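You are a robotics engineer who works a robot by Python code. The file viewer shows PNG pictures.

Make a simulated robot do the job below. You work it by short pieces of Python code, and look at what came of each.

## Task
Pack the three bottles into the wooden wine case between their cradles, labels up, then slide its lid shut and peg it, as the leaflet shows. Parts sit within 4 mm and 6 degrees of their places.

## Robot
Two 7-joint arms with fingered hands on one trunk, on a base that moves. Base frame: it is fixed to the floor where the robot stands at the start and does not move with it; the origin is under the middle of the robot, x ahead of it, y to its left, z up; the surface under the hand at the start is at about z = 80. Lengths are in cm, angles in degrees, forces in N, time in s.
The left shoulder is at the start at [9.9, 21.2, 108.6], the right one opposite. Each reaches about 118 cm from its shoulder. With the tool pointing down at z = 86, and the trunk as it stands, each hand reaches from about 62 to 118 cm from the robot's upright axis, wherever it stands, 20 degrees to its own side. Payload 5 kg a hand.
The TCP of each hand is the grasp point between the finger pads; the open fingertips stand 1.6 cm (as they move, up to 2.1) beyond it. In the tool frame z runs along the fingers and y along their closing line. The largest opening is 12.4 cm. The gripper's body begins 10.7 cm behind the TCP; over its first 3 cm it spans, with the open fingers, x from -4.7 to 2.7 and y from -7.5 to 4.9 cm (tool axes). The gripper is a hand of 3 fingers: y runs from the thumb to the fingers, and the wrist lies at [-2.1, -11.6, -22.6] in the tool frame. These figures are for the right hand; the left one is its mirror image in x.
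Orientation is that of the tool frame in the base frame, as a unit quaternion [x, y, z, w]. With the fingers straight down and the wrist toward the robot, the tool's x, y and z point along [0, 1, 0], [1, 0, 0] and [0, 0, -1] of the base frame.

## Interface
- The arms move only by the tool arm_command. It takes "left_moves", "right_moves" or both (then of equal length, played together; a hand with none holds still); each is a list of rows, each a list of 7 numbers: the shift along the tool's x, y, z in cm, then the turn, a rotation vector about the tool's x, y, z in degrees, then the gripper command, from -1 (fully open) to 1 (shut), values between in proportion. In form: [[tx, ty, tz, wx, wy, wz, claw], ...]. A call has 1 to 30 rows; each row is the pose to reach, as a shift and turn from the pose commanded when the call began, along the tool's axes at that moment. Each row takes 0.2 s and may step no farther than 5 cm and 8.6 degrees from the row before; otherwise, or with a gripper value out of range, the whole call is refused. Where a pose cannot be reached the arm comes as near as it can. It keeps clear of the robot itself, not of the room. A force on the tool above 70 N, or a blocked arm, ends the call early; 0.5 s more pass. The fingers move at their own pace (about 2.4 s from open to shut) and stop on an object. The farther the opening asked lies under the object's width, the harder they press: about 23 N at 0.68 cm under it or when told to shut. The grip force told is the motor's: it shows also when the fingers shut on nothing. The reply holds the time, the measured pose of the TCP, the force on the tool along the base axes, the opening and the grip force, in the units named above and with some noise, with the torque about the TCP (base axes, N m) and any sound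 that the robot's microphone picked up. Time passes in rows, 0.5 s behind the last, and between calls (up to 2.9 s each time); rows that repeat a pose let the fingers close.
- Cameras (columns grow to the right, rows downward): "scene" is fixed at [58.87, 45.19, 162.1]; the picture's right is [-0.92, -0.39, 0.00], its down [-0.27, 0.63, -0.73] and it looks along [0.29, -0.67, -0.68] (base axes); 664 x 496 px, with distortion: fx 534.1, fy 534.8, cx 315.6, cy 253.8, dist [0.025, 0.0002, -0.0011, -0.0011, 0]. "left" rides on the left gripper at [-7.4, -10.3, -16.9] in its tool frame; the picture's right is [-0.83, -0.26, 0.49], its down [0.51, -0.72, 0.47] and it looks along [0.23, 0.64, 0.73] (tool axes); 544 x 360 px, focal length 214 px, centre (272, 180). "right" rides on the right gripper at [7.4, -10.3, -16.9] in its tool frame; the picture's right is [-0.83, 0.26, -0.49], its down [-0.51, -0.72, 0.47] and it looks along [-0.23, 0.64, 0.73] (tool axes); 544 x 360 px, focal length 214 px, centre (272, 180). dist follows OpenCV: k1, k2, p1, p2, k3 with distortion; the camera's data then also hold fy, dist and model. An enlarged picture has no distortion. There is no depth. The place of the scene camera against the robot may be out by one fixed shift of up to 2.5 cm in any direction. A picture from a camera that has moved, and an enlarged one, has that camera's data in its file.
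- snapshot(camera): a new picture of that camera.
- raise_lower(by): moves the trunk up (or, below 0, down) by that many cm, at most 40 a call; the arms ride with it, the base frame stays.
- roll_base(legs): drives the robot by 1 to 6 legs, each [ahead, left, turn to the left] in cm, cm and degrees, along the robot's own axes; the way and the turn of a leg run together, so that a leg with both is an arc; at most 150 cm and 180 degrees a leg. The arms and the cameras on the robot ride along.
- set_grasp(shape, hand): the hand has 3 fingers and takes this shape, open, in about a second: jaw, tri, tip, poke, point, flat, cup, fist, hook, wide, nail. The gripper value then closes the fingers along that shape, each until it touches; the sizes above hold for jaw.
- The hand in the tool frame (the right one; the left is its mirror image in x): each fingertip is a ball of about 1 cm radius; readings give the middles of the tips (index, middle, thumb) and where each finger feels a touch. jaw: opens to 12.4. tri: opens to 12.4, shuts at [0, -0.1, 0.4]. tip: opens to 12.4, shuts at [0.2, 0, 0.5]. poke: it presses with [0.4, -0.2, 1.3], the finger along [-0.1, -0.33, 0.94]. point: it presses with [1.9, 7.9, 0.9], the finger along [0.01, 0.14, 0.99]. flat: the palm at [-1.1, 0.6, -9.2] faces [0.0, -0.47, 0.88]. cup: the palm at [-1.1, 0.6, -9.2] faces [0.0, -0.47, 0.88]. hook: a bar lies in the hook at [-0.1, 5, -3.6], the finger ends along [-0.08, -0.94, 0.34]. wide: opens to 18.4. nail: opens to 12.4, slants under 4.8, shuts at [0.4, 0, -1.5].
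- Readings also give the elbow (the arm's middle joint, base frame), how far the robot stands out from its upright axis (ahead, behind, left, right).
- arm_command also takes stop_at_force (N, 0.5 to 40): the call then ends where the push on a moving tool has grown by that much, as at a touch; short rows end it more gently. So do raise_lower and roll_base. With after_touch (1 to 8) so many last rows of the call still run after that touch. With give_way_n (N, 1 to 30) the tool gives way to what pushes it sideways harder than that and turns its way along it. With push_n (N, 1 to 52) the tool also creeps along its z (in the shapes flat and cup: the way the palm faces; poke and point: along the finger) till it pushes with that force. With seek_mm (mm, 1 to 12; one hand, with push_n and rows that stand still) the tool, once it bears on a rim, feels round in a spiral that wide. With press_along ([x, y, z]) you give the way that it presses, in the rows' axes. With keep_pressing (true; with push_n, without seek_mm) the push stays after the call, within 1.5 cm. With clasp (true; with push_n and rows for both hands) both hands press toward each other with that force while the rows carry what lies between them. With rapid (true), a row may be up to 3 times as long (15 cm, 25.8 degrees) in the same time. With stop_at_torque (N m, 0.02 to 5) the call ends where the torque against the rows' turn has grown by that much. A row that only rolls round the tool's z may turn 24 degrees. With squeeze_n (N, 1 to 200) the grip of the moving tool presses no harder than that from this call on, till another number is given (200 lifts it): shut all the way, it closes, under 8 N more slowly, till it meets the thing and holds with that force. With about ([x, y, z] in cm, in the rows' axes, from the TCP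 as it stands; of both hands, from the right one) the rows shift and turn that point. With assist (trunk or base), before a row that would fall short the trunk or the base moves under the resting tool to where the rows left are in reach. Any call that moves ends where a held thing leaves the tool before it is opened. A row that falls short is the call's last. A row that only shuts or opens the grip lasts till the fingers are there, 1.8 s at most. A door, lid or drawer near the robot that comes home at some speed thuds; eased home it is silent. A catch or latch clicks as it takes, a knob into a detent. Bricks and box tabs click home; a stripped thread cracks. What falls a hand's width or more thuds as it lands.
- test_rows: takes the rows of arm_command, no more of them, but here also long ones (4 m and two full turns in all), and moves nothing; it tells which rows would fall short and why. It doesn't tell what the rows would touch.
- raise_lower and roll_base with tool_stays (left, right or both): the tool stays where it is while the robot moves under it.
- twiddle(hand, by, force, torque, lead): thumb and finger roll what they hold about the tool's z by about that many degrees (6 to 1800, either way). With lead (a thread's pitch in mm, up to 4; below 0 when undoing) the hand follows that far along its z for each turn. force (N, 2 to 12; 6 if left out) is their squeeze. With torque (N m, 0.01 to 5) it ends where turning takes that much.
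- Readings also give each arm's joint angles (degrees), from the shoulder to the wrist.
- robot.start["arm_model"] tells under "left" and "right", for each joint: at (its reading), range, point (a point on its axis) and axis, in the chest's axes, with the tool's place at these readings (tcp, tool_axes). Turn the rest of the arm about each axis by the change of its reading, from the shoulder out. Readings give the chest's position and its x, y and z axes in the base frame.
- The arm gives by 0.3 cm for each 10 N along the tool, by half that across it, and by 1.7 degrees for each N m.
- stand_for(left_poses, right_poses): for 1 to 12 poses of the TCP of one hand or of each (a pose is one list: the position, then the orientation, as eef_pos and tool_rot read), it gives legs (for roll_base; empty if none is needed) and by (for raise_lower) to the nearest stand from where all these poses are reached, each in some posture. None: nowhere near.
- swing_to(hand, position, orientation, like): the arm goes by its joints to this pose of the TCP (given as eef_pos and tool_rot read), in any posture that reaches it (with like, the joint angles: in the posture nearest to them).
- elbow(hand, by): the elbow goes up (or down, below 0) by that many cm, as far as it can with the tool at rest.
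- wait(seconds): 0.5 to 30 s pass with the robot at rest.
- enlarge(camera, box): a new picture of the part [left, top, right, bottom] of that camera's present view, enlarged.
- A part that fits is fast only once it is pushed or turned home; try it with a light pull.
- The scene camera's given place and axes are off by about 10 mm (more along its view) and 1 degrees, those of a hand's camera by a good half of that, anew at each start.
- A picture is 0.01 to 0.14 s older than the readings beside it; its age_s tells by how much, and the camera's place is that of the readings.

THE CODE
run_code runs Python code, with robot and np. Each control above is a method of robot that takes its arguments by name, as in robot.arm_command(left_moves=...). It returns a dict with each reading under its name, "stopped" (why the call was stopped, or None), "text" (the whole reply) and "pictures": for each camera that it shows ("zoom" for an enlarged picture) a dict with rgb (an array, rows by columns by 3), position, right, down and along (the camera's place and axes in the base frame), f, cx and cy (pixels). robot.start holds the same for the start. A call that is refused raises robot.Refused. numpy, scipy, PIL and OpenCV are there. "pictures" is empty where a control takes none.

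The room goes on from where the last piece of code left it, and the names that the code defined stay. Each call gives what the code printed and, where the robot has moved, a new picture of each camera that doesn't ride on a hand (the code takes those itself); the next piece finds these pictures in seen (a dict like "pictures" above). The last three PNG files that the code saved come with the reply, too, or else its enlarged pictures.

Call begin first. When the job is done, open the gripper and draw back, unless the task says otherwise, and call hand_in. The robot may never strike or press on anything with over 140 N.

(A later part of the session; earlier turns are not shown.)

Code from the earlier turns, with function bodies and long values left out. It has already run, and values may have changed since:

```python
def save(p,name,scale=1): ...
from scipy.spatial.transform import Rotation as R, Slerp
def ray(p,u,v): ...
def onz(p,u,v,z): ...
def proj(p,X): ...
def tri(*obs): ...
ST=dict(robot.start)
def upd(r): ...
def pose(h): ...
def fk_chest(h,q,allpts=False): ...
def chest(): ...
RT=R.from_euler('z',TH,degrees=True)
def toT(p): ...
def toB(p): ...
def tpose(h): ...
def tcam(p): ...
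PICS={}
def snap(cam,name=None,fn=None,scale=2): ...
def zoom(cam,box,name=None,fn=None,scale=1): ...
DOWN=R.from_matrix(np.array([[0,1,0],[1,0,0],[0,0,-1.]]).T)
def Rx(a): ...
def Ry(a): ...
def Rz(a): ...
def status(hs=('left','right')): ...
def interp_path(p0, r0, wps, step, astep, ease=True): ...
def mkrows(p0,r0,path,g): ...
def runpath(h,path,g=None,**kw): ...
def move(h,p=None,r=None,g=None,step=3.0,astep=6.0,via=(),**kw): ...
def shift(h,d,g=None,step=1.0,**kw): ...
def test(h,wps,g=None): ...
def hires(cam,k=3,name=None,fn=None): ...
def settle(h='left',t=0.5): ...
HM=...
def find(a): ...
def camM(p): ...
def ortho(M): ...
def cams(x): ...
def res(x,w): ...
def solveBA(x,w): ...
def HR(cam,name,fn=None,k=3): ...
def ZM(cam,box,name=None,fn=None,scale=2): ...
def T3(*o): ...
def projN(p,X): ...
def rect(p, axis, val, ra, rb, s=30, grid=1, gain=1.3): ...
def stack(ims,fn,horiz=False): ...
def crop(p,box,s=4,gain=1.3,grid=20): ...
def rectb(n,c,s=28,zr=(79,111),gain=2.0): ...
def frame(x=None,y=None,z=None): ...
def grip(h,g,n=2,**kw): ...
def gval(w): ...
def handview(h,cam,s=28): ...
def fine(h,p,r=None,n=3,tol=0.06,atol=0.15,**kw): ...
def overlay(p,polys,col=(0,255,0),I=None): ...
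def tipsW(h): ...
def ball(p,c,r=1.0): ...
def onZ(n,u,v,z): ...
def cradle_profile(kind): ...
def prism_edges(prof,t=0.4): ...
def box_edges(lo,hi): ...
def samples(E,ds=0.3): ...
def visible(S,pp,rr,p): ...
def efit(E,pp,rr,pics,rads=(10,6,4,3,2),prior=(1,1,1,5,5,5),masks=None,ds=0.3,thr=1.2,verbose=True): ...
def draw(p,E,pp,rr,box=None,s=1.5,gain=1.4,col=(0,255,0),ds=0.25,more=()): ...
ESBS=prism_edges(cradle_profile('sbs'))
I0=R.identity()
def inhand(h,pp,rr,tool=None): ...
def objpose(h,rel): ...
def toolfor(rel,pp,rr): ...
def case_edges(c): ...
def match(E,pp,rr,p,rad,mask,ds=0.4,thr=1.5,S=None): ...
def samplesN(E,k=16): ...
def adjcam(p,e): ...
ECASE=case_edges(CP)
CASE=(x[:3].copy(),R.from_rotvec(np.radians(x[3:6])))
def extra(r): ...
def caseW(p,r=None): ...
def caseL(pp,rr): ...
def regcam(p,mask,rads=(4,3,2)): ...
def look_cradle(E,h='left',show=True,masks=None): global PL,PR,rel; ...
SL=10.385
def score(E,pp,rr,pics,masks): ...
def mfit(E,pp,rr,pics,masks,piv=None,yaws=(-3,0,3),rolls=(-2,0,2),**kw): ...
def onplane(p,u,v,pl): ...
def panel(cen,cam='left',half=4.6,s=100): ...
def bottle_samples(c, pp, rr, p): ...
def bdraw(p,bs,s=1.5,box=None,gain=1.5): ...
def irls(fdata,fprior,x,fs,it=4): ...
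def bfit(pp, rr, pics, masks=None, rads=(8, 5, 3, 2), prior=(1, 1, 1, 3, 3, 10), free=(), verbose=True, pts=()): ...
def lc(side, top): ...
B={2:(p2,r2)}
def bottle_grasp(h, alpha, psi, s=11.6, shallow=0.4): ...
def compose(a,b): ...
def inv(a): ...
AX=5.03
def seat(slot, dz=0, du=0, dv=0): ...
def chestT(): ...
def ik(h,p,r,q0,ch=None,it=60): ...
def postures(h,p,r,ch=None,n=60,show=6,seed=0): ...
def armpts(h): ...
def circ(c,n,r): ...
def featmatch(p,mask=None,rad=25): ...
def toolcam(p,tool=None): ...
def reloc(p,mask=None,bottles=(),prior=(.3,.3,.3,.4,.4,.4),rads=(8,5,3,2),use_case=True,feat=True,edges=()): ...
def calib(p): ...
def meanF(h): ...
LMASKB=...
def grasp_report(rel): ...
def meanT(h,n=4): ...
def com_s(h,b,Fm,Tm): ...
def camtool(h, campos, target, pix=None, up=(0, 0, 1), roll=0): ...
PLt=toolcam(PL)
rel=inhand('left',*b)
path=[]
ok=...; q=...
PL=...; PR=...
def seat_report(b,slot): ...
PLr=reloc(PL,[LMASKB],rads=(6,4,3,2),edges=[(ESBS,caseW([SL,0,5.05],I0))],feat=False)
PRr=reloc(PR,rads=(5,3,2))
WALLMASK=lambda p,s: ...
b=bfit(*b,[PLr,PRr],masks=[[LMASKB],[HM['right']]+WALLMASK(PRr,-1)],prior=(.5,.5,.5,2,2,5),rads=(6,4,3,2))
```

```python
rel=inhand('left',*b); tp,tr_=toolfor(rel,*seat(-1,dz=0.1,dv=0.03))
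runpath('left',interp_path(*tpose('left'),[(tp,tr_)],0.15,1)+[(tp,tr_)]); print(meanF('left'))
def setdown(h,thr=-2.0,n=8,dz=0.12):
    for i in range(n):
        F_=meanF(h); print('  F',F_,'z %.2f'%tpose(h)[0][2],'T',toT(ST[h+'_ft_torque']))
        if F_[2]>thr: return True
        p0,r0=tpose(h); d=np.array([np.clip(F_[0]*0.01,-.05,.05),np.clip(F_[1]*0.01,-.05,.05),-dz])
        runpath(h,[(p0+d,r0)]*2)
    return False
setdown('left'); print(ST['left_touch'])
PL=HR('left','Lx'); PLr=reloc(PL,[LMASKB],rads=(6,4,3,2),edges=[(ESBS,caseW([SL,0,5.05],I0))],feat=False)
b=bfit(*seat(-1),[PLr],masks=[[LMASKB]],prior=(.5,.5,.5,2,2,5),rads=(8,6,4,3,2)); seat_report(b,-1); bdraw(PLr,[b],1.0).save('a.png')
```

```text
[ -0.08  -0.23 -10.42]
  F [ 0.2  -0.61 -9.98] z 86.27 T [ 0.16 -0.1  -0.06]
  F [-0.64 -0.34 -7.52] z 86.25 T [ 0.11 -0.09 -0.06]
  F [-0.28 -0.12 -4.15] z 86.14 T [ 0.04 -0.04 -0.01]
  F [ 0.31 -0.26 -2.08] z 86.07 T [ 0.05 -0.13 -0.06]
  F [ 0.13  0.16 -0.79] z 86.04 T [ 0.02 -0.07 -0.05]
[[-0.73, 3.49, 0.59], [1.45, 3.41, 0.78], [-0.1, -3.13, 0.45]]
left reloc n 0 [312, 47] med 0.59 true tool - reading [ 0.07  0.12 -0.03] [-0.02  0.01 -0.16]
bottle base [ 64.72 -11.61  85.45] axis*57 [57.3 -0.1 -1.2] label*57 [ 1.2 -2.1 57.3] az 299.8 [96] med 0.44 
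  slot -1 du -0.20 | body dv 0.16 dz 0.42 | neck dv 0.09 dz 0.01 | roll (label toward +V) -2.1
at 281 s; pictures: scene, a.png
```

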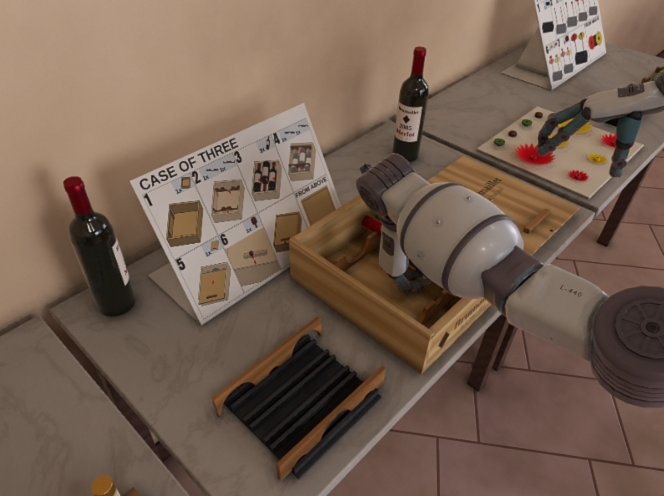

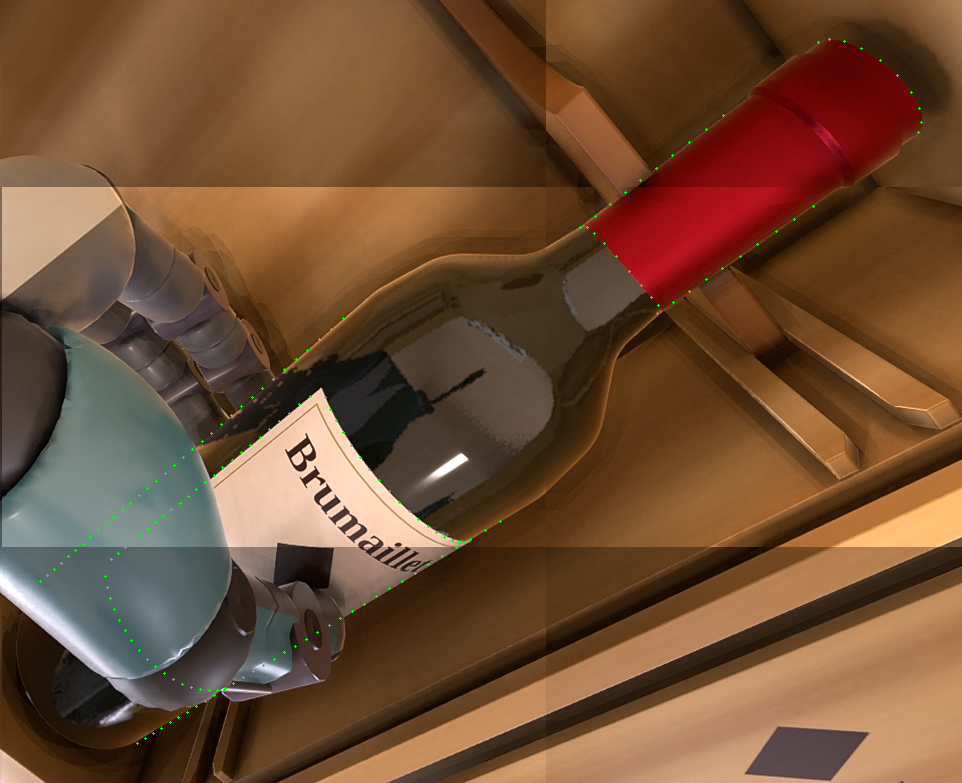

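```python
grip('left',1,4,squeeze_n=4); print(meanF('left'))
grip('left',gval(7.0),4); print(ST['left_touch'],meanF('left'))
p0,r0=tpose('left'); back=r0.apply([0,0,-1])
move('left',p0+back*3.5,r0,step=0.4,stop_at_force=5); print(ST['left_touch'])
move('left',p0+back*4+[0,1,14],r0,step=2); grip('left',-1,2,squeeze_n=200); settle(); status('left')
PL=HR('left','Lx','b.png'); PR=HR('right','Rx')
PLr=reloc(PL,rads=(6,4,3,2),edges=[(ESBS,caseW([SL,0,5.05],I0))]); PRr=reloc(PR,rads=(5,3,2))
b=bfit(*seat(-1),[PLr,PRr],masks=[[HM['left']],[HM['right']]+WALLMASK(PRr,-1)],prior=(.3,.3,.5,1,1,5),rads=(6,4,3,2)); seat_report(b,-1)
stack([bdraw(PLr,[b],1.4),bdraw(PRr,[b],1.6)],'a.png',True)
```

```text
left opening 6.14 grip 4.9 tips [[-0.78, 4.27, 0.48], [1.58, 4.22, 0.56], [0.02, -4.08, 0.45]] 
[-0.03  0.87 -1.95]
left opening 6.88 grip 0.1 tips [[-0.89, 4.52, 0.49], [1.63, 4.42, 0.44], [0.02, -4.5, 0.33]] 
None [-0.31 -0.18 -0.21]
None
left opening 11.75 grip 0.1 tips [[-0.84, 7.12, 0.35], [1.55, 7.1, 0.49], [-0.05, -7.27, 0.22]] 
left p [ 77.9   -6.19 101.9 ] rv/DOWN [-31.38  53.46  75.29] F [ 0.44 -0.58 -0.3 ] T [ 0.   -0.01 -0.03] open 11.75 grip 0.0
    q [92.1, 48.6, -56.3, 64.5, 90.1, -108.3, 94.3] elbow [ 37.94  10.09 118.12]
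left reloc n 16 [566, 99] med 0.24 true tool - reading [ 0.09  0.1  -0.04] [0.   0.05 0.13]
right reloc n 202 [823] med 0.18 true tool - reading [ 0.08 -0.04  0.11] [-0.04 -0.06  0.08]
bottle base [ 64.83 -11.97  84.95] axis*57 [57.3  0.6 -0.2] label*57 [ 0.2 -1.2 57.3] az 281.4 [165, 77] med 0.23 
  slot -1 du -0.09 | body dv -0.15 dz -0.01 | neck dv 0.02 dz -0.07 | roll (label toward +V) -1.2
at 314 s; pictures: scene, b.png, a.png
```

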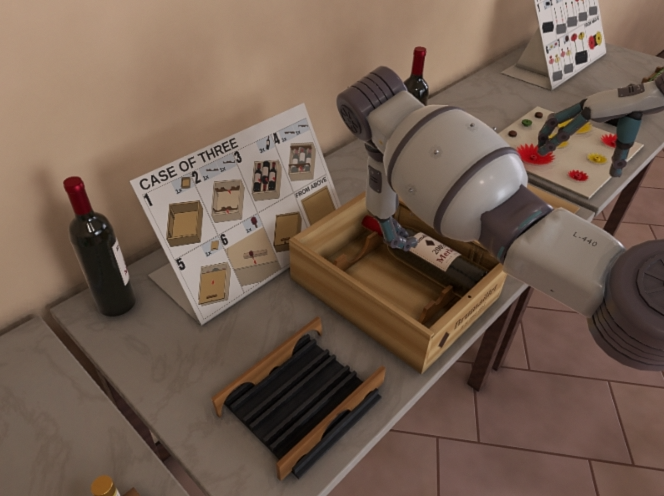

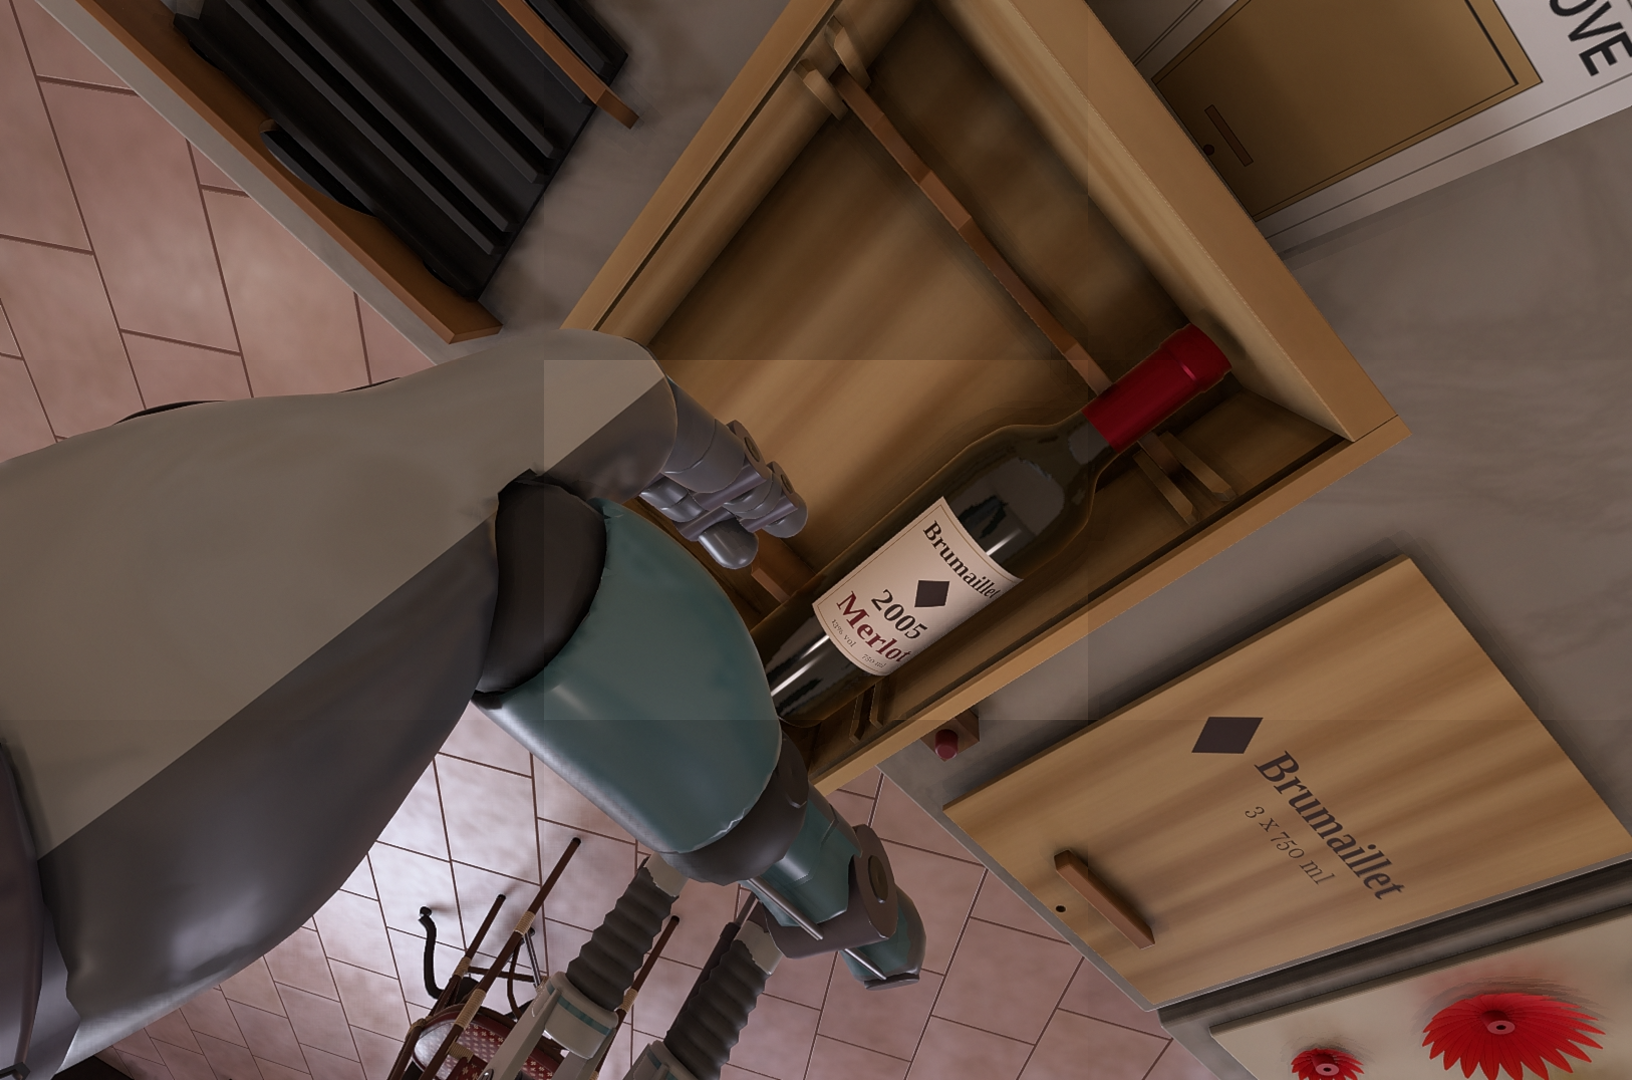

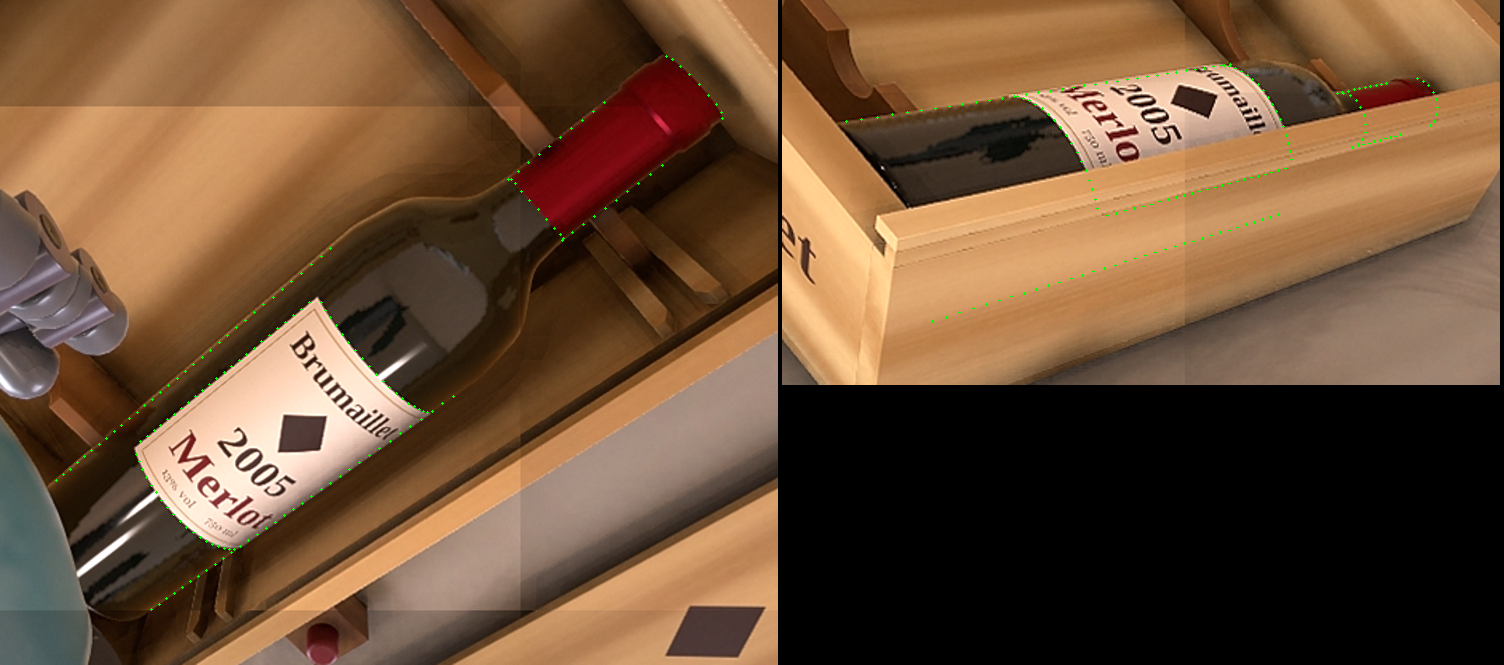

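```python
BS={-1:b}
move('left',[66,4,110],Rz(-25)*Ry(-10)*DOWN,via=[([76,-4,110],tpose('left')[1])]); status('left')
move('right',[72,-62,112],DOWN); status('right')
r=upd(robot.roll_base(legs=[[0,25,0]])); extra(r); status()
G=bottle_grasp('right',48,10,shallow=-0.25); gp,gr=compose(B[3],G); pp_,pr_=compose(seat(1),G); back=gr.apply([0,0,-1])
print(gp,gp+gr.apply([-2.1,-11.6,-22.6]))
postures('right',gp,gr,show=5)
test('right',[(gp+back*14+[0,0,12],gr),(gp+[0,0,7],gr),(gp,gr),(gp+[0,0,12],gr),(gp+[-12,5,14],Ry(30)*gr),(pp_+[0,-8,16],pr_),(pp_+[0,0,12],pr_),(pp_,pr_)])
```

```text
left p [ 66.     3.79 110.02] rv/DOWN [ -1.79  -9.83 -24.99] F [-0.72 -0.07 -0.5 ] T [0.01 0.   0.01] open 11.75 grip 0.0
    q [87.6, 88.9, -62.1, 108.7, 95.7, -46.0, -7.7] elbow [ 10.26  23.67 128.34]
right p [ 72.16 -61.8  112.04] rv/DOWN [-0.35 -0.31  0.09] F [0.56 0.76 0.1 ] T [-0.01  0.01 -0.01] open 12.28 grip 0.0
    q [-46.0, 129.4, 71.0, 116.1, 65.5, -67.6, 72.2] elbow [  37.11 -101.11  139.92]
left p [ 65.9   29.1  110.02] rv/DOWN [ -2.04  -9.8  -24.99] F [ 0.37 -0.39 -0.1 ] T [ 0.   -0.01 -0.01] open 11.75 grip 0.1
    q [86.2, 88.7, -61.4, 108.6, 95.7, -45.7, -7.8] elbow [ 10.15  49.   128.55]
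right p [ 72.03 -36.59 112.05] rv/DOWN [-0.35 -0.31  0.09] F [ 0.82  0.65 -0.2 ] T [-0.01 -0.04  0.  ] open 12.28 grip 0.1
    q [-46.0, 129.3, 70.9, 116.2, 65.5, -67.7, 72.1] elbow [ 37.3  -76.09 139.78]
[108.96 -45.57  91.76] [ 93.79 -25.17  93.61]
  none
right hand would fall short: row 1, 2, 3, 4, 5, 6, 7, 8 (row 1: joint 1, 2 at its end (1 is at the shoulder); short by 8.0 cm and 41.0 degrees; another posture of the arm reaches the last pose; with assist the robot looks for a place from which the rows are in reach)
right fingertips at the last pose, as now bent (base frame): [[72.0, -28.8, 79.6], [69.6, -28.2, 79.7], [74.6, -19.9, 90.3]]
at 331 s; pictures: scene
```

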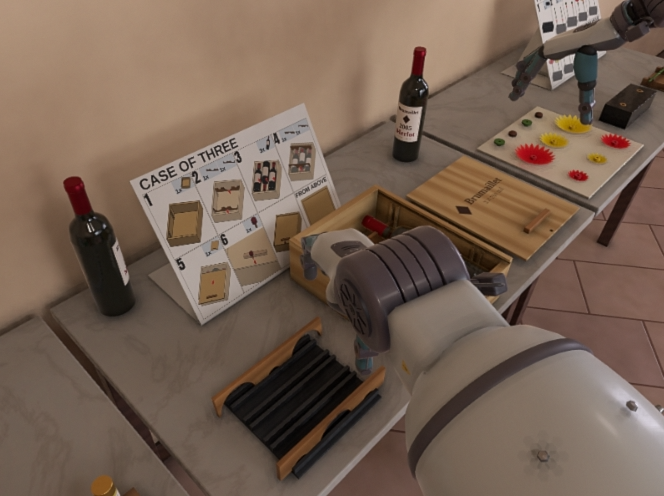

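```python
def swing(h,p,r,like):
    res=upd(robot.swing_to(hand=h,position=list(map(float,toB(p))),orientation=list(map(float,(RT*r).as_quat())),like=list(map(float,like)))); extra(res); status(h); return res
move('right',[64,-45,118],DOWN)
out=postures('right',[64,-45,118],DOWN,n=80,show=10)
q,e,pts=ik('right',[64,-45,118],DOWN,[95,70,-60,120,70,-80,50]); print(q,e,pts[3])
```

```text
margin 18 [ -18.  120.   49.  126. -104.   62. -113.] elbow [ 25. -82. 147.]
  margin 18 [-29. 117.  62. 126.  74. -69.  66.] elbow [ 26. -83. 142.]
  margin 18 [-26. 117.  59. 126.  75. -67.  66.] elbow [ 26. -83. 143.]
  margin 18 [-10. 125.  38. 126.  78. -55.  69.] elbow [ 24. -80. 151.]
  margin 18 [  95.   61.  -52.  126. -116.   94. -124.] elbow [ 31. -82. 123.]
  margin 18 [ -7. 127.  35. 126.  79. -53.  70.] elbow [ 24. -79. 153.]
  margin 18 [ 121.   66.  -83.  126. -111.   82. -119.] elbow [ 29. -84. 132.]
  margin 18 [ 121.   66.  -82.  126. -111.   82. -119.] elbow [ 29. -84. 132.]
  margin 18 [ 143.   65. -108.  126. -107.   73. -116.] elbow [ 27. -83. 139.]
  margin 18 [ 98.  62. -55. 126.  65. -93.  57.] elbow [ 31. -82. 124.]
[101.45  62.82 -59.37 126.    65.4  -90.71  57.41] 8.61673772635316e-05 [ 30.65 -82.59 125.33]
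at 335 s; pictures: scene
```

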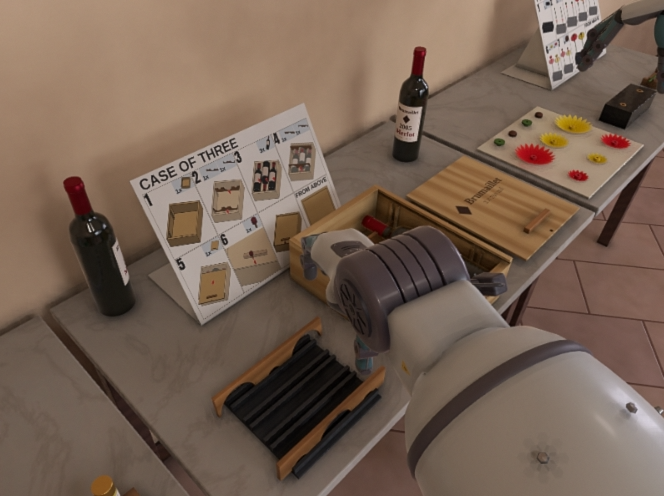

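```python
def swing_path(h,q1,n=11):
    q0=np.array(ST[h+'_joint angles']); c,C=chestT(); o=[]
    for t in np.linspace(0,1,n):
        P,M,pts,_=fk_chest(h,q0+(np.array(q1)-q0)*t,True); o.append(np.r_[c+C@P,c+C@pts[5],c+C@pts[3]])
    return np.array(o)
sp=swing_path('right',q); print(sp.round(0))
if sp[:,2].min()>105 and sp[:,0].max()<90:
    swing('right',[64,-45,118],DOWN,q)
    move('left',[60,31,110],Rz(-25)*Ry(-10)*DOWN)
    r=upd(robot.roll_base(legs=[[12,0,0]])); extra(r); status()
    postures('right',gp,gr,show=5)
    test('right',[(gp+back*14+[0,0,12],gr),(gp+[0,0,7],gr),(gp,gr),(gp+[0,0,12],gr),(gp+[-12,5,14],Ry(30)*gr),(pp_+[0,-8,16],pr_),(pp_+[0,0,12],pr_),(pp_,pr_)])
```

```text
[[ 64. -45. 118.  52. -48. 141.  27. -84. 139.]
 [ 63. -54. 120.  51. -53. 142.  21. -86. 140.]
 [ 61. -60. 120.  49. -58. 142.  16. -87. 139.]
 [ 60. -65. 120.  47. -62. 142.  12. -88. 137.]
 [ 58. -67. 118.  46. -65. 141.  10. -89. 133.]
 [ 58. -67. 117.  46. -66. 139.  10. -89. 128.]
 [ 59. -65. 115.  47. -65. 138.  12. -89. 125.]
 [ 60. -61. 114.  49. -63. 137.  15. -88. 122.]
 [ 62. -56. 115.  50. -59. 137.  20. -87. 121.]
 [ 63. -50. 116.  52. -53. 139.  26. -85. 122.]
 [ 64. -45. 118.  52. -47. 141.  31. -83. 125.]]
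right p [ 64.14 -45.1  117.99] rv/DOWN [ 0.16  0.03 -0.  ] F [0.02 0.22 0.6 ] T [ 0.   -0.01  0.  ] open 12.28 grip 0.1
    q [102.6, 63.3, -61.1, 125.8, 65.7, -89.8, 57.7] elbow [ 30.42 -82.89 125.99]
left p [ 72.4   30.82 109.99] rv/DOWN [ -2.07  -9.64 -24.99] F [-0.24 -0.2  -0.3 ] T [0.   0.02 0.02] open 11.75 grip 0.0
    q [86.8, 97.3, -64.4, 113.6, 101.7, -42.3, -12.1] elbow [ 16.42  48.49 131.35]
right p [ 76.27 -45.07 117.96] rv/DOWN [ 0.25 -0.03 -0.32] F [-0.84 -0.87  0.5 ] T [ 0.05 -0.04  0.  ] open 12.28 grip 0.0
    q [102.6, 63.3, -61.0, 125.8, 65.7, -89.8, 57.7] elbow [ 42.4  -83.08 125.79]
  margin 19 [ 62.  -4. -16.  55. 106.  80. -12.] elbow [ 51. -37.  94.]
  margin 18 [ 62.  -5. -15.  55. 105.  80. -12.] elbow [ 51. -37.  94.]
  margin 18 [ 74.  11. -57.  55. 145.  97.   0.] elbow [ 56. -48. 100.]
  margin 16 [ 105.    9. -131.   55.   37.  -97. -146.] elbow [ 65. -46. 120.]
  margin 14 [ 61.  -9.  -7.  55.  97.  75. -13.] elbow [ 50. -34.  94.]
right hand would fall short: row 6, 7, 8 (row 6: joint 2, 6 at its end (1 is at the shoulder); short by 23.6 cm and 58.0 degrees; another posture of the arm reaches the last pose; with assist the robot looks for a place from which the rows are in reach)
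right fingertips at the last pose, as now bent (base frame): [[71.9, -28.7, 79.5], [69.5, -28.1, 79.6], [74.6, -19.8, 90.2]]
at 353 s; pictures: scene
```

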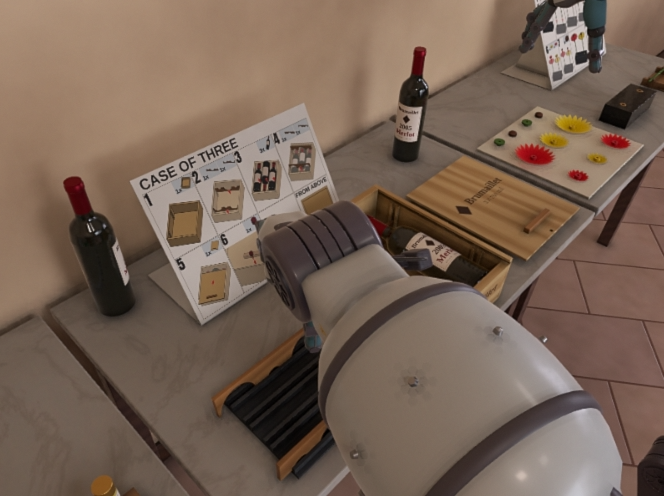

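```python
move('right',gp+back*14+[0,0,12],gr,step=3); status('right'); armpts('right')
move('right',gp+back*5+[0,0,7],gr,step=2); status('right'); armpts('right')
RMASKB=[[1632-x,y-20] for x,y in LMASKB]
PR=HR('right','Rx','b.png'); PRr=reloc(PR,bottles=[],rads=(5,3,2))
B3n=bfit(*B[3],[PR],prior=(.5,.5,.05,.01,.01,5),rads=(10,6,4,3,2)); print(B[3][0])
bdraw(PR,[B3n],1.2).save('a.png')
```

```text
right p [ 96.51 -39.56 106.07] rv/DOWN [ 48.88 -79.   -93.76] F [-0.5  -0.09  0.  ] T [-0.03 -0.04 -0.01] open 12.28 grip 0.0
    q [63.9, 12.0, -44.6, 90.2, -52.3, -112.4, 154.0] elbow [ 50.99 -48.62  94.44]
right elbow [ 51. -49.  95.] wrist [ 81.4 -19.3 107.9] bulge [ 70.1 -31.7 101.4] j6 axis [-0.25 -0.26  0.93]
right p [104.72 -43.45  99.71] rv/DOWN [ 49.3  -78.82 -94.15] F [ 1.49  0.05 -0.2 ] T [ 0.   -0.01  0.01] open 12.28 grip 0.0
    q [65.0, 8.7, -39.1, 72.8, -52.3, -99.4, 162.8] elbow [ 52.47 -46.37  95.05]
right elbow [ 52. -46.  95.] wrist [ 89.5 -23.3 101.6] bulge [ 75.  -33.2  97.7] j6 axis [-0.11 -0.21  0.97]
Traceback (most recent call last):
  File "code58", line 4, in <module>
    PR=HR('right','Rx','b.png'); PRr=reloc(PR,bottles=[],rads=(5,3,2))
                                     ~~~~~^^^^^^^^^^^^^^^^^^^^^^^^^^^^
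  File "code44", line 6, in reloc
    X,uv=featmatch(p,mask) if feat else (np.zeros((0,3)),np.zeros((0,2)))
         ~~~~~~~~~^^^^^^^^
  File "code42", line 10, in featmatch
    out=np.array(out); return Xs[out[:,0].astype(int)],out[:,1:]
                                 ~~~^^^^^
IndexError: too many indices for array: array is 1-dimensional, but 2 were indexed
at 368 s; pictures: scene, b.png
```

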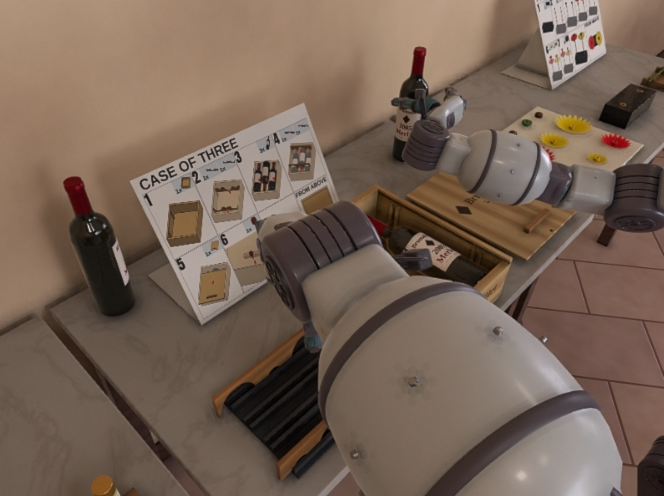

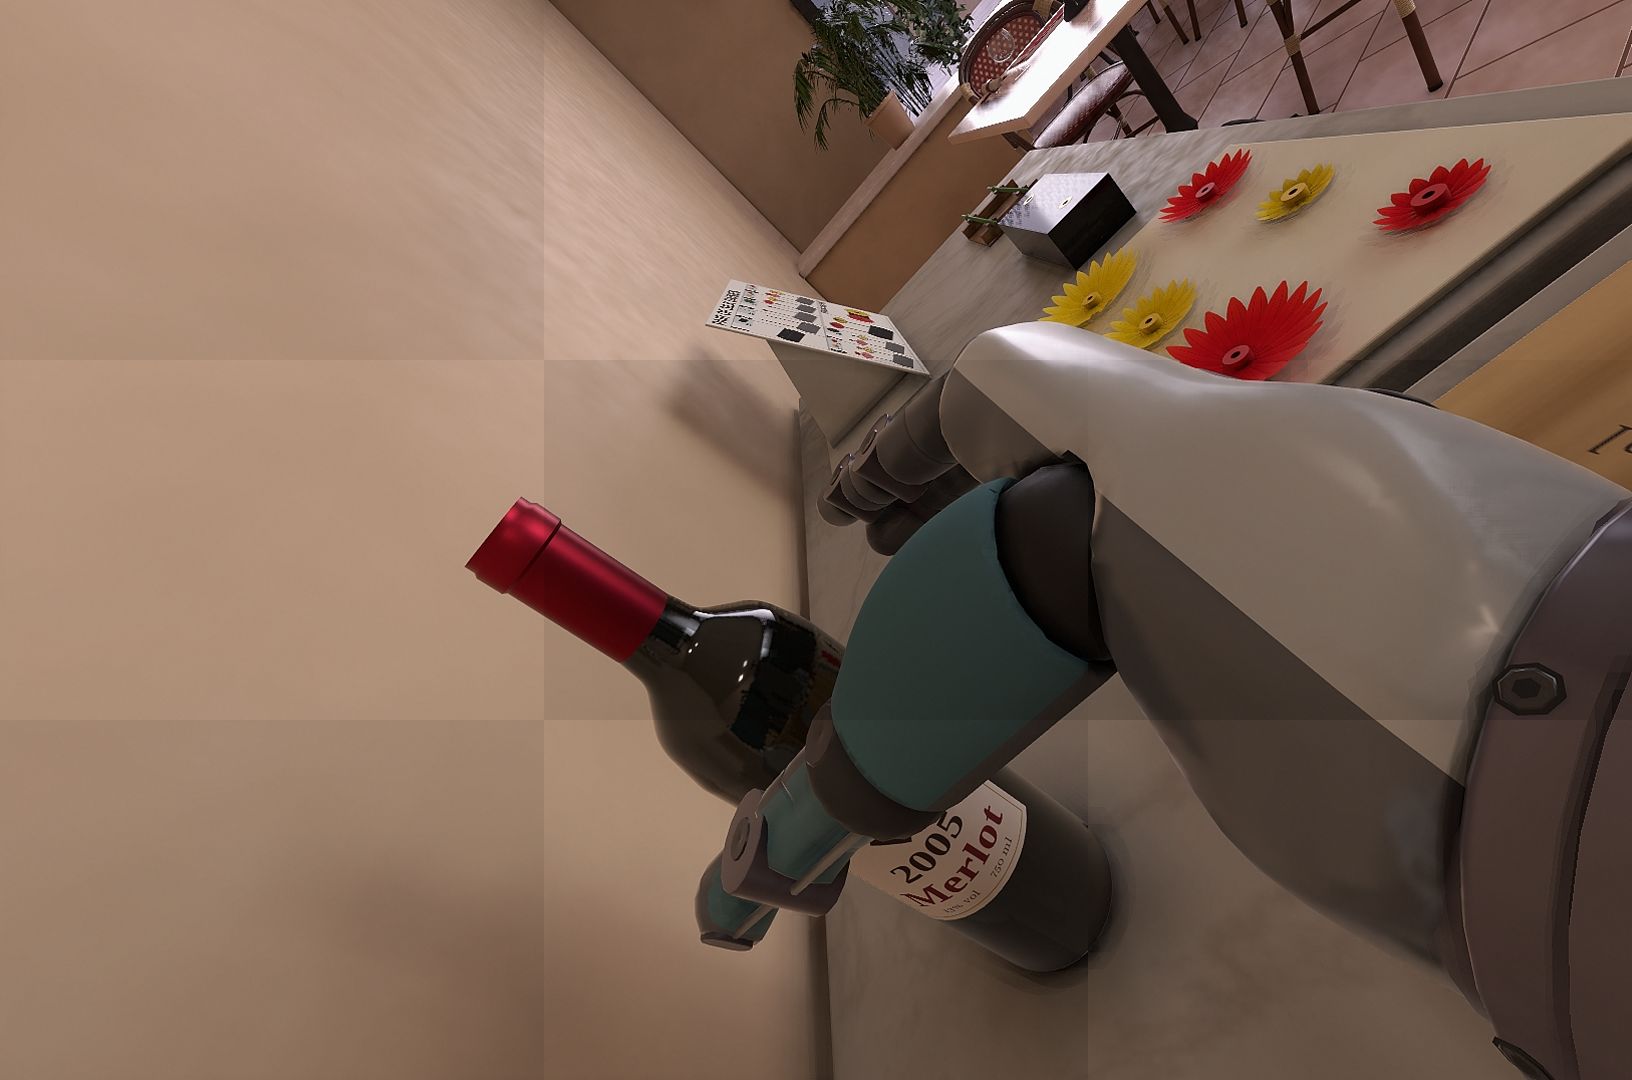

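```python
_fm=featmatch
def featmatch(p,mask=None,rad=25):
    try: return _fm(p,mask,rad)
    except Exception: return np.zeros((0,3)),np.zeros((0,2))
PR=PICS['Rx']; B3n=bfit(*B[3],[PR],prior=(.3,.3,.05,.01,.01,3),rads=(10,6,4,3,2)); print(B[3][0])
gp,gr=compose(B3n,G)
move('right',gp+back*1+[0,0,5],gr,step=1,stop_at_force=4); move('right',gp,gr,step=0.7,stop_at_force=4); fine('right',gp,gr,n=2); status('right'); armpts('right')
grip('right',gval(8.6),3); print(ST['right_touch'])
PR=HR('right','Rx'); B3n=bfit(*B3n,[PR],masks=[[RMASKB]],prior=(.3,.3,.05,.01,.01,3),rads=(10,6,4,3,2)); grasp_report(inv(G)); grasp_report(inhand('right',*B3n))
bdraw(PR,[B3n],1.1).save('a.png'); zoom('scene',[340,30,600,240],fn='b.png',scale=1.5)
```

```text
bottle base [109.26 -45.87  80.07] axis*57 [-0.   0.  57.3] label*57 [-15.7  55.1  -0. ] az 105.9 [88] med 0.24 
[109.09 -45.63  79.91]
right p [108.97 -45.81  91.91] rv/DOWN [ 48.98 -79.16 -94.5 ] F [ 0.05 -0.41 -0.2 ] T [-0.01 -0.01  0.  ] open 12.28 grip 0.1
    q [66.3, 4.2, -34.9, 54.9, -55.9, -89.4, 172.6] elbow [ 53.47 -42.66  96.12]
right elbow [ 53. -43.  96.] wrist [ 93.9 -25.4  93.7] bulge [ 77.6 -33.1  93.3] j6 axis [ 0.04 -0.14  0.99]
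right opening 8.64 grip 0.0 tips [[0.78, 5.29, 0.5], [-1.49, 5.34, 0.46], [-0.05, -5.43, 0.33]] 
None
bottle base [109.11 -45.78  80.05] axis*57 [-0.  -0.  57.3] label*57 [-16.1  55.    0. ] az 106.3 [90] med 0.51 
  in hand: s=11.6 point [-0.21  0.    0.18] axis*57 [56.43 -0.   -9.95] label angle 48.0
  in hand: s=11.6 point [-0.24 -0.07  0.16] axis*57 [56.44 -0.18 -9.89] label angle 47.2
at 387 s; pictures: scene, a.png, b.png
```

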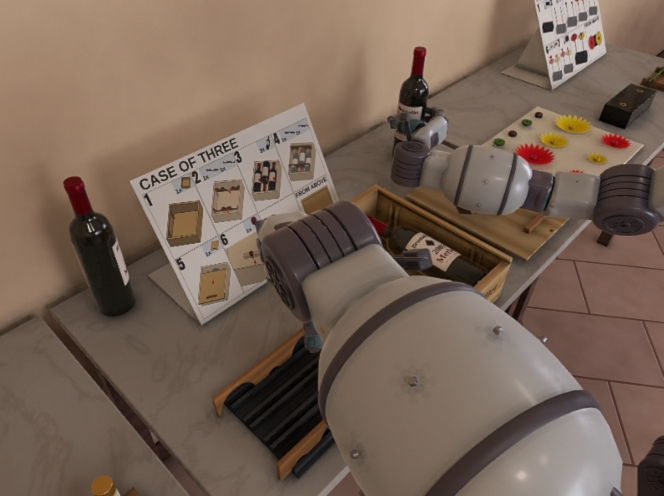

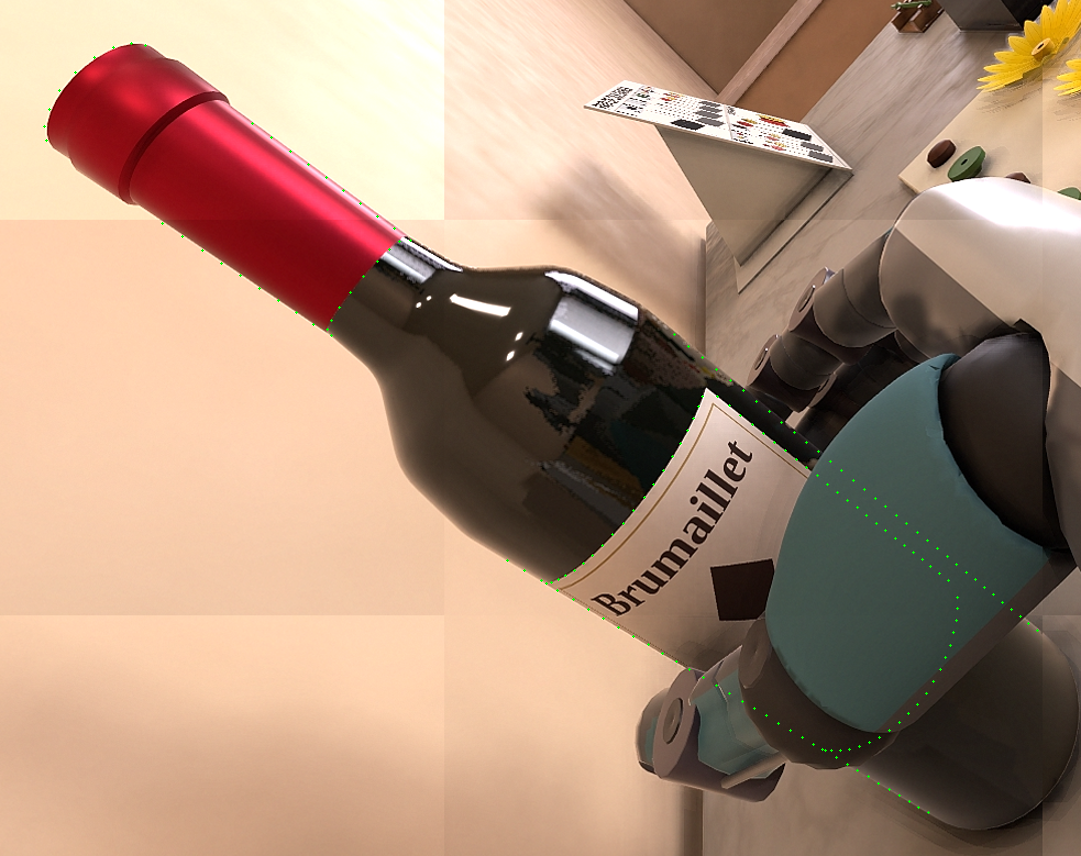

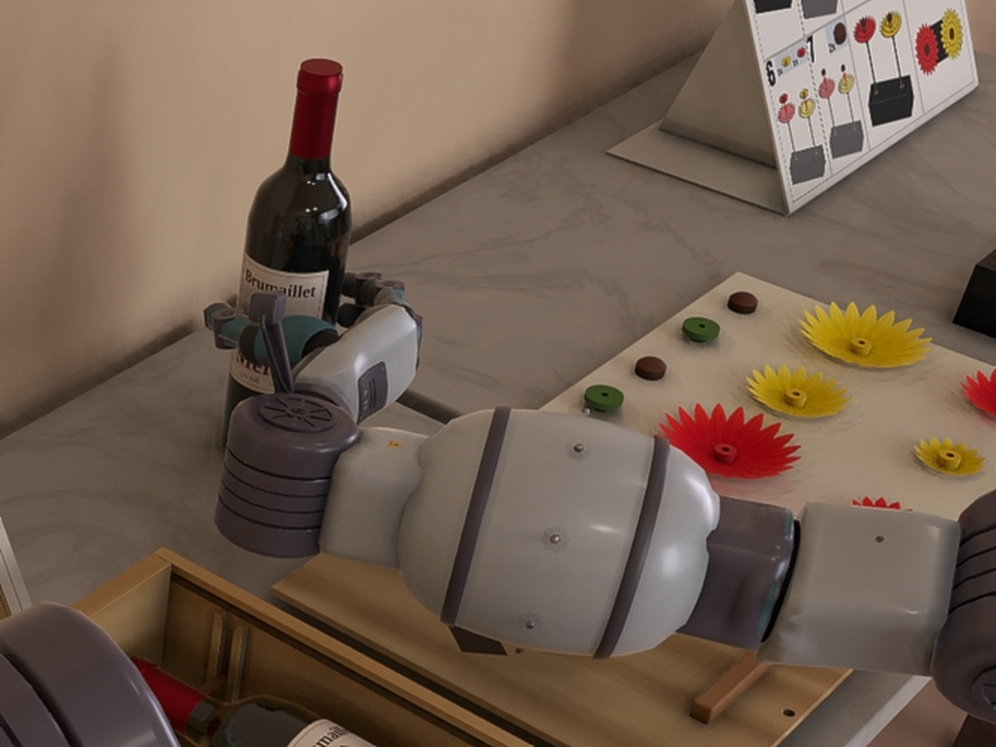

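```python
grip('right',1,5,squeeze_n=6); print(ST['right_touch'])
grip('right',1,5,squeeze_n=200); print(ST['right_touch'])
rel=inhand('right',*B3n)
shift('right',[0,0,2.0],step=0.4); print('F',meanF('right')); print(ST['right_touch'],ST['right_fingertips'])
def check_bottle(h,show=None,rads=(12,8,5,3,2)):
    global rel
    p=HR(h,h[0].upper()+'x'); b=bfit(*objpose(h,rel),[p],masks=[[LMASKB if h=='left' else RMASKB]],prior=(.5,.5,.5,2,2,5),rads=rads); rel=inhand(h,*b); grasp_report(rel)
    if show: bdraw(p,[b],1.0).save(show)
    return b
b=check_bottle('right')
p0,r0=tpose('right')
move('right',[100,-42,107],Rz(20)*r0,via=[(p0+[0,0,8],r0)],step=2,astep=4); status('right'); armpts('right'); print(ST['right_touch'])
b=check_bottle('right','a.png')
```

```text
right opening 6.62 grip 5.9 tips [[0.8, 4.09, 0.49], [-1.53, 4.3, 0.49], [-0.05, -4.49, 0.48]] 
[[0.84, 3.28, 0.34], [-1.64, 3.5, 0.33], [-0.09, -3.72, -0.02]]
right opening 6.24 grip 23.4 tips [[0.92, 3.97, 0.52], [-1.5, 4.21, 0.48], [-0.04, -4.38, 0.32]] 
[[0.74, 3.29, 0.34], [-1.59, 3.49, 0.27], [-0.02, -3.65, -0.13]]
F [  0.03  -0.15 -12.04]
[[0.7, 3.39, 0.3], [-1.72, 3.48, 0.31], [-0.1, -3.73, -0.18]] [[0.75, 3.89, 0.55], [-1.61, 4.16, 0.51], [-0.03, -4.39, 0.35]]
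bottle base [109.26 -45.67  82.01] axis*57 [-0.9 -0.  57.3] label*57 [-15.4  55.2  -0.2] az 105.6 [86] med 0.25 
  in hand: s=11.6 point [-0.38 -0.18 -0.07] axis*57 [ 56.27   0.38 -10.83] label angle 47.8
right p [ 99.98 -41.91 106.94] rv/DOWN [ 58.88 -66.03 -79.03] F [ -0.28  -0.11 -12.6 ] T [-0.03 -0.04  0.  ] open 6.15 grip 22.7
    q [56.4, 16.0, -34.0, 99.6, -45.9, -88.8, 146.1] elbow [ 46.29 -52.61  91.37]
right elbow [ 47. -53.  91.] wrist [ 78.9 -27.9 108.9] bulge [ 66.7 -38.3 100.7] j6 axis [-0.23 -0.42  0.88]
[[0.64, 3.36, 0.26], [-1.64, 3.5, 0.31], [-0.06, -3.66, -0.03]]
bottle base [ 99.97 -41.5   94.89] axis*57 [-0.9 -0.9 57.3] label*57 [-32.9  46.9   0.2] az 125.1 [80] med 0.26 
  in hand: s=11.6 point [-0.48 -0.21 -0.14] axis*57 [ 56.23   0.92 -10.96] label angle 48.3
at 411 s; pictures: scene, a.png
```

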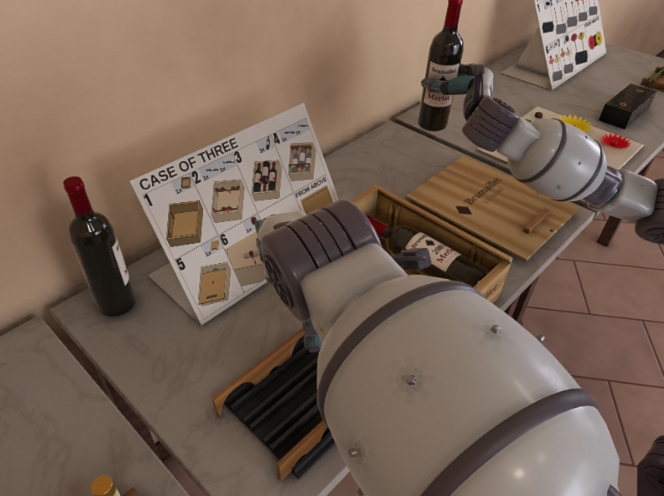

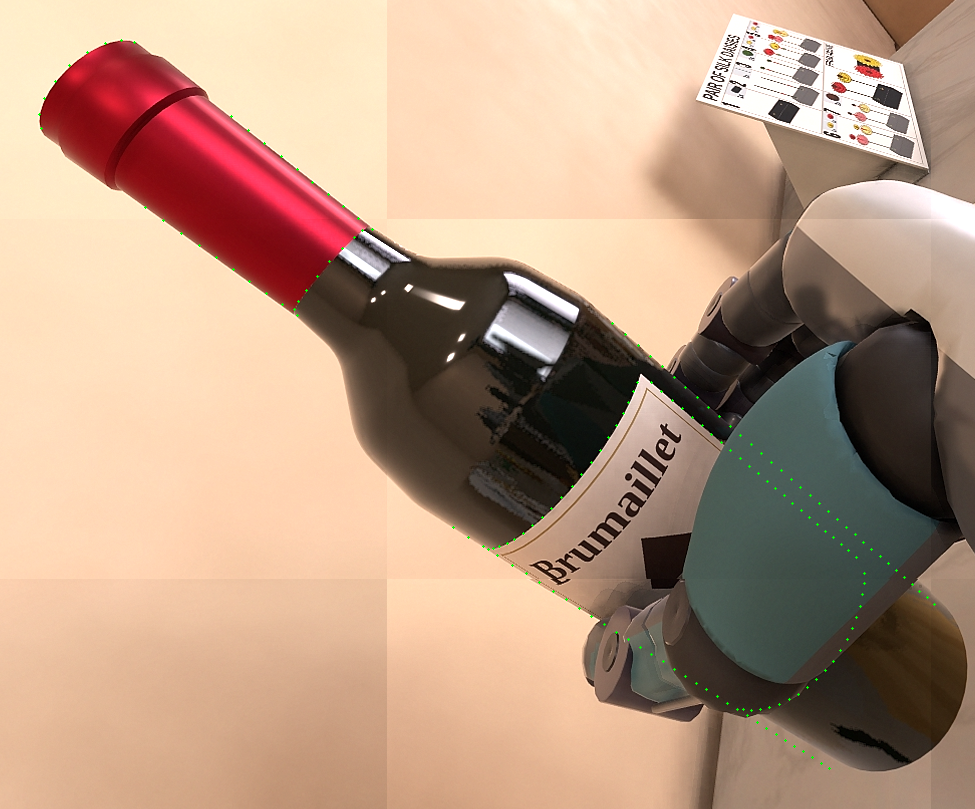

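```python
move('left',[76,26,112],Rz(-25)*Ry(-10)*DOWN)
r=upd(robot.roll_base(legs=[[-12,0,0],[0,50,0]])); extra(r); status(); armpts('right'); print(ST['right_touch'])
b=check_bottle('right')
p0,r0=tpose('right'); tp,tr_=toolfor(rel,*seat(1,dz=11.5,dv=-0.7))
test('right',[(np.array([82,4,106.]),Ry(45)*r0),(tp+[0,0,3],tr_),(tp,tr_),toolfor(rel,*seat(1))])
test('left',[([64,40,106],Rz(-25)*Ry(-10)*DOWN),([64,31,103],Rz(-25)*Ry(-10)*DOWN)])
```

```text
left p [ 63.87  75.54 112.11] rv/DOWN [ -2.08  -9.64 -25.1 ] F [ 0.07 -0.72  1.1 ] T [0.02 0.03 0.  ] open 11.75 grip 0.0
    q [87.7, 91.0, -60.2, 114.5, 93.8, -47.2, -2.0] elbow [  9.    98.31 129.23]
right p [ 87.9    7.64 106.93] rv/DOWN [ 59.02 -66.15 -79.11] F [  0.28  -0.43 -11.3 ] T [-0.01 -0.04  0.01] open 6.17 grip 22.9
    q [56.4, 16.0, -34.0, 99.5, -46.1, -88.7, 146.3] elbow [34.3  -2.64 91.65]
right elbow [35. -3. 91.] wrist [ 66.8  21.6 108.8] bulge [ 54.6  11.3 100.6] j6 axis [-0.23 -0.42  0.88]
[[0.77, 3.34, 0.38], [-1.78, 3.46, 0.26], [-0.21, -3.71, -0.08]]
bottle base [87.91  7.96 94.87] axis*57 [-1.1 -0.5 57.3] label*57 [-32.8  47.   -0.2] az 124.9 [85] med 0.31 
  in hand: s=11.6 point [-0.5  -0.17 -0.14] axis*57 [ 56.22   0.53 -11.04] label angle 48.4
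every row is in reach
right fingertips at the last pose, as now bent (base frame): [[72.9, -26.5, 81.4], [70.6, -26.2, 81.4], [74.1, -21.4, 87.8]]
every row is in reach
left fingertips at the last pose, as now bent (base frame): [[75.1, -0.4, 104.0], [77.0, 1.2, 103.9], [66.0, 10.5, 101.6]]
at 428 s; pictures: scene, 903_zoom.png, 904_zoom.png, 905_zoom.png
```

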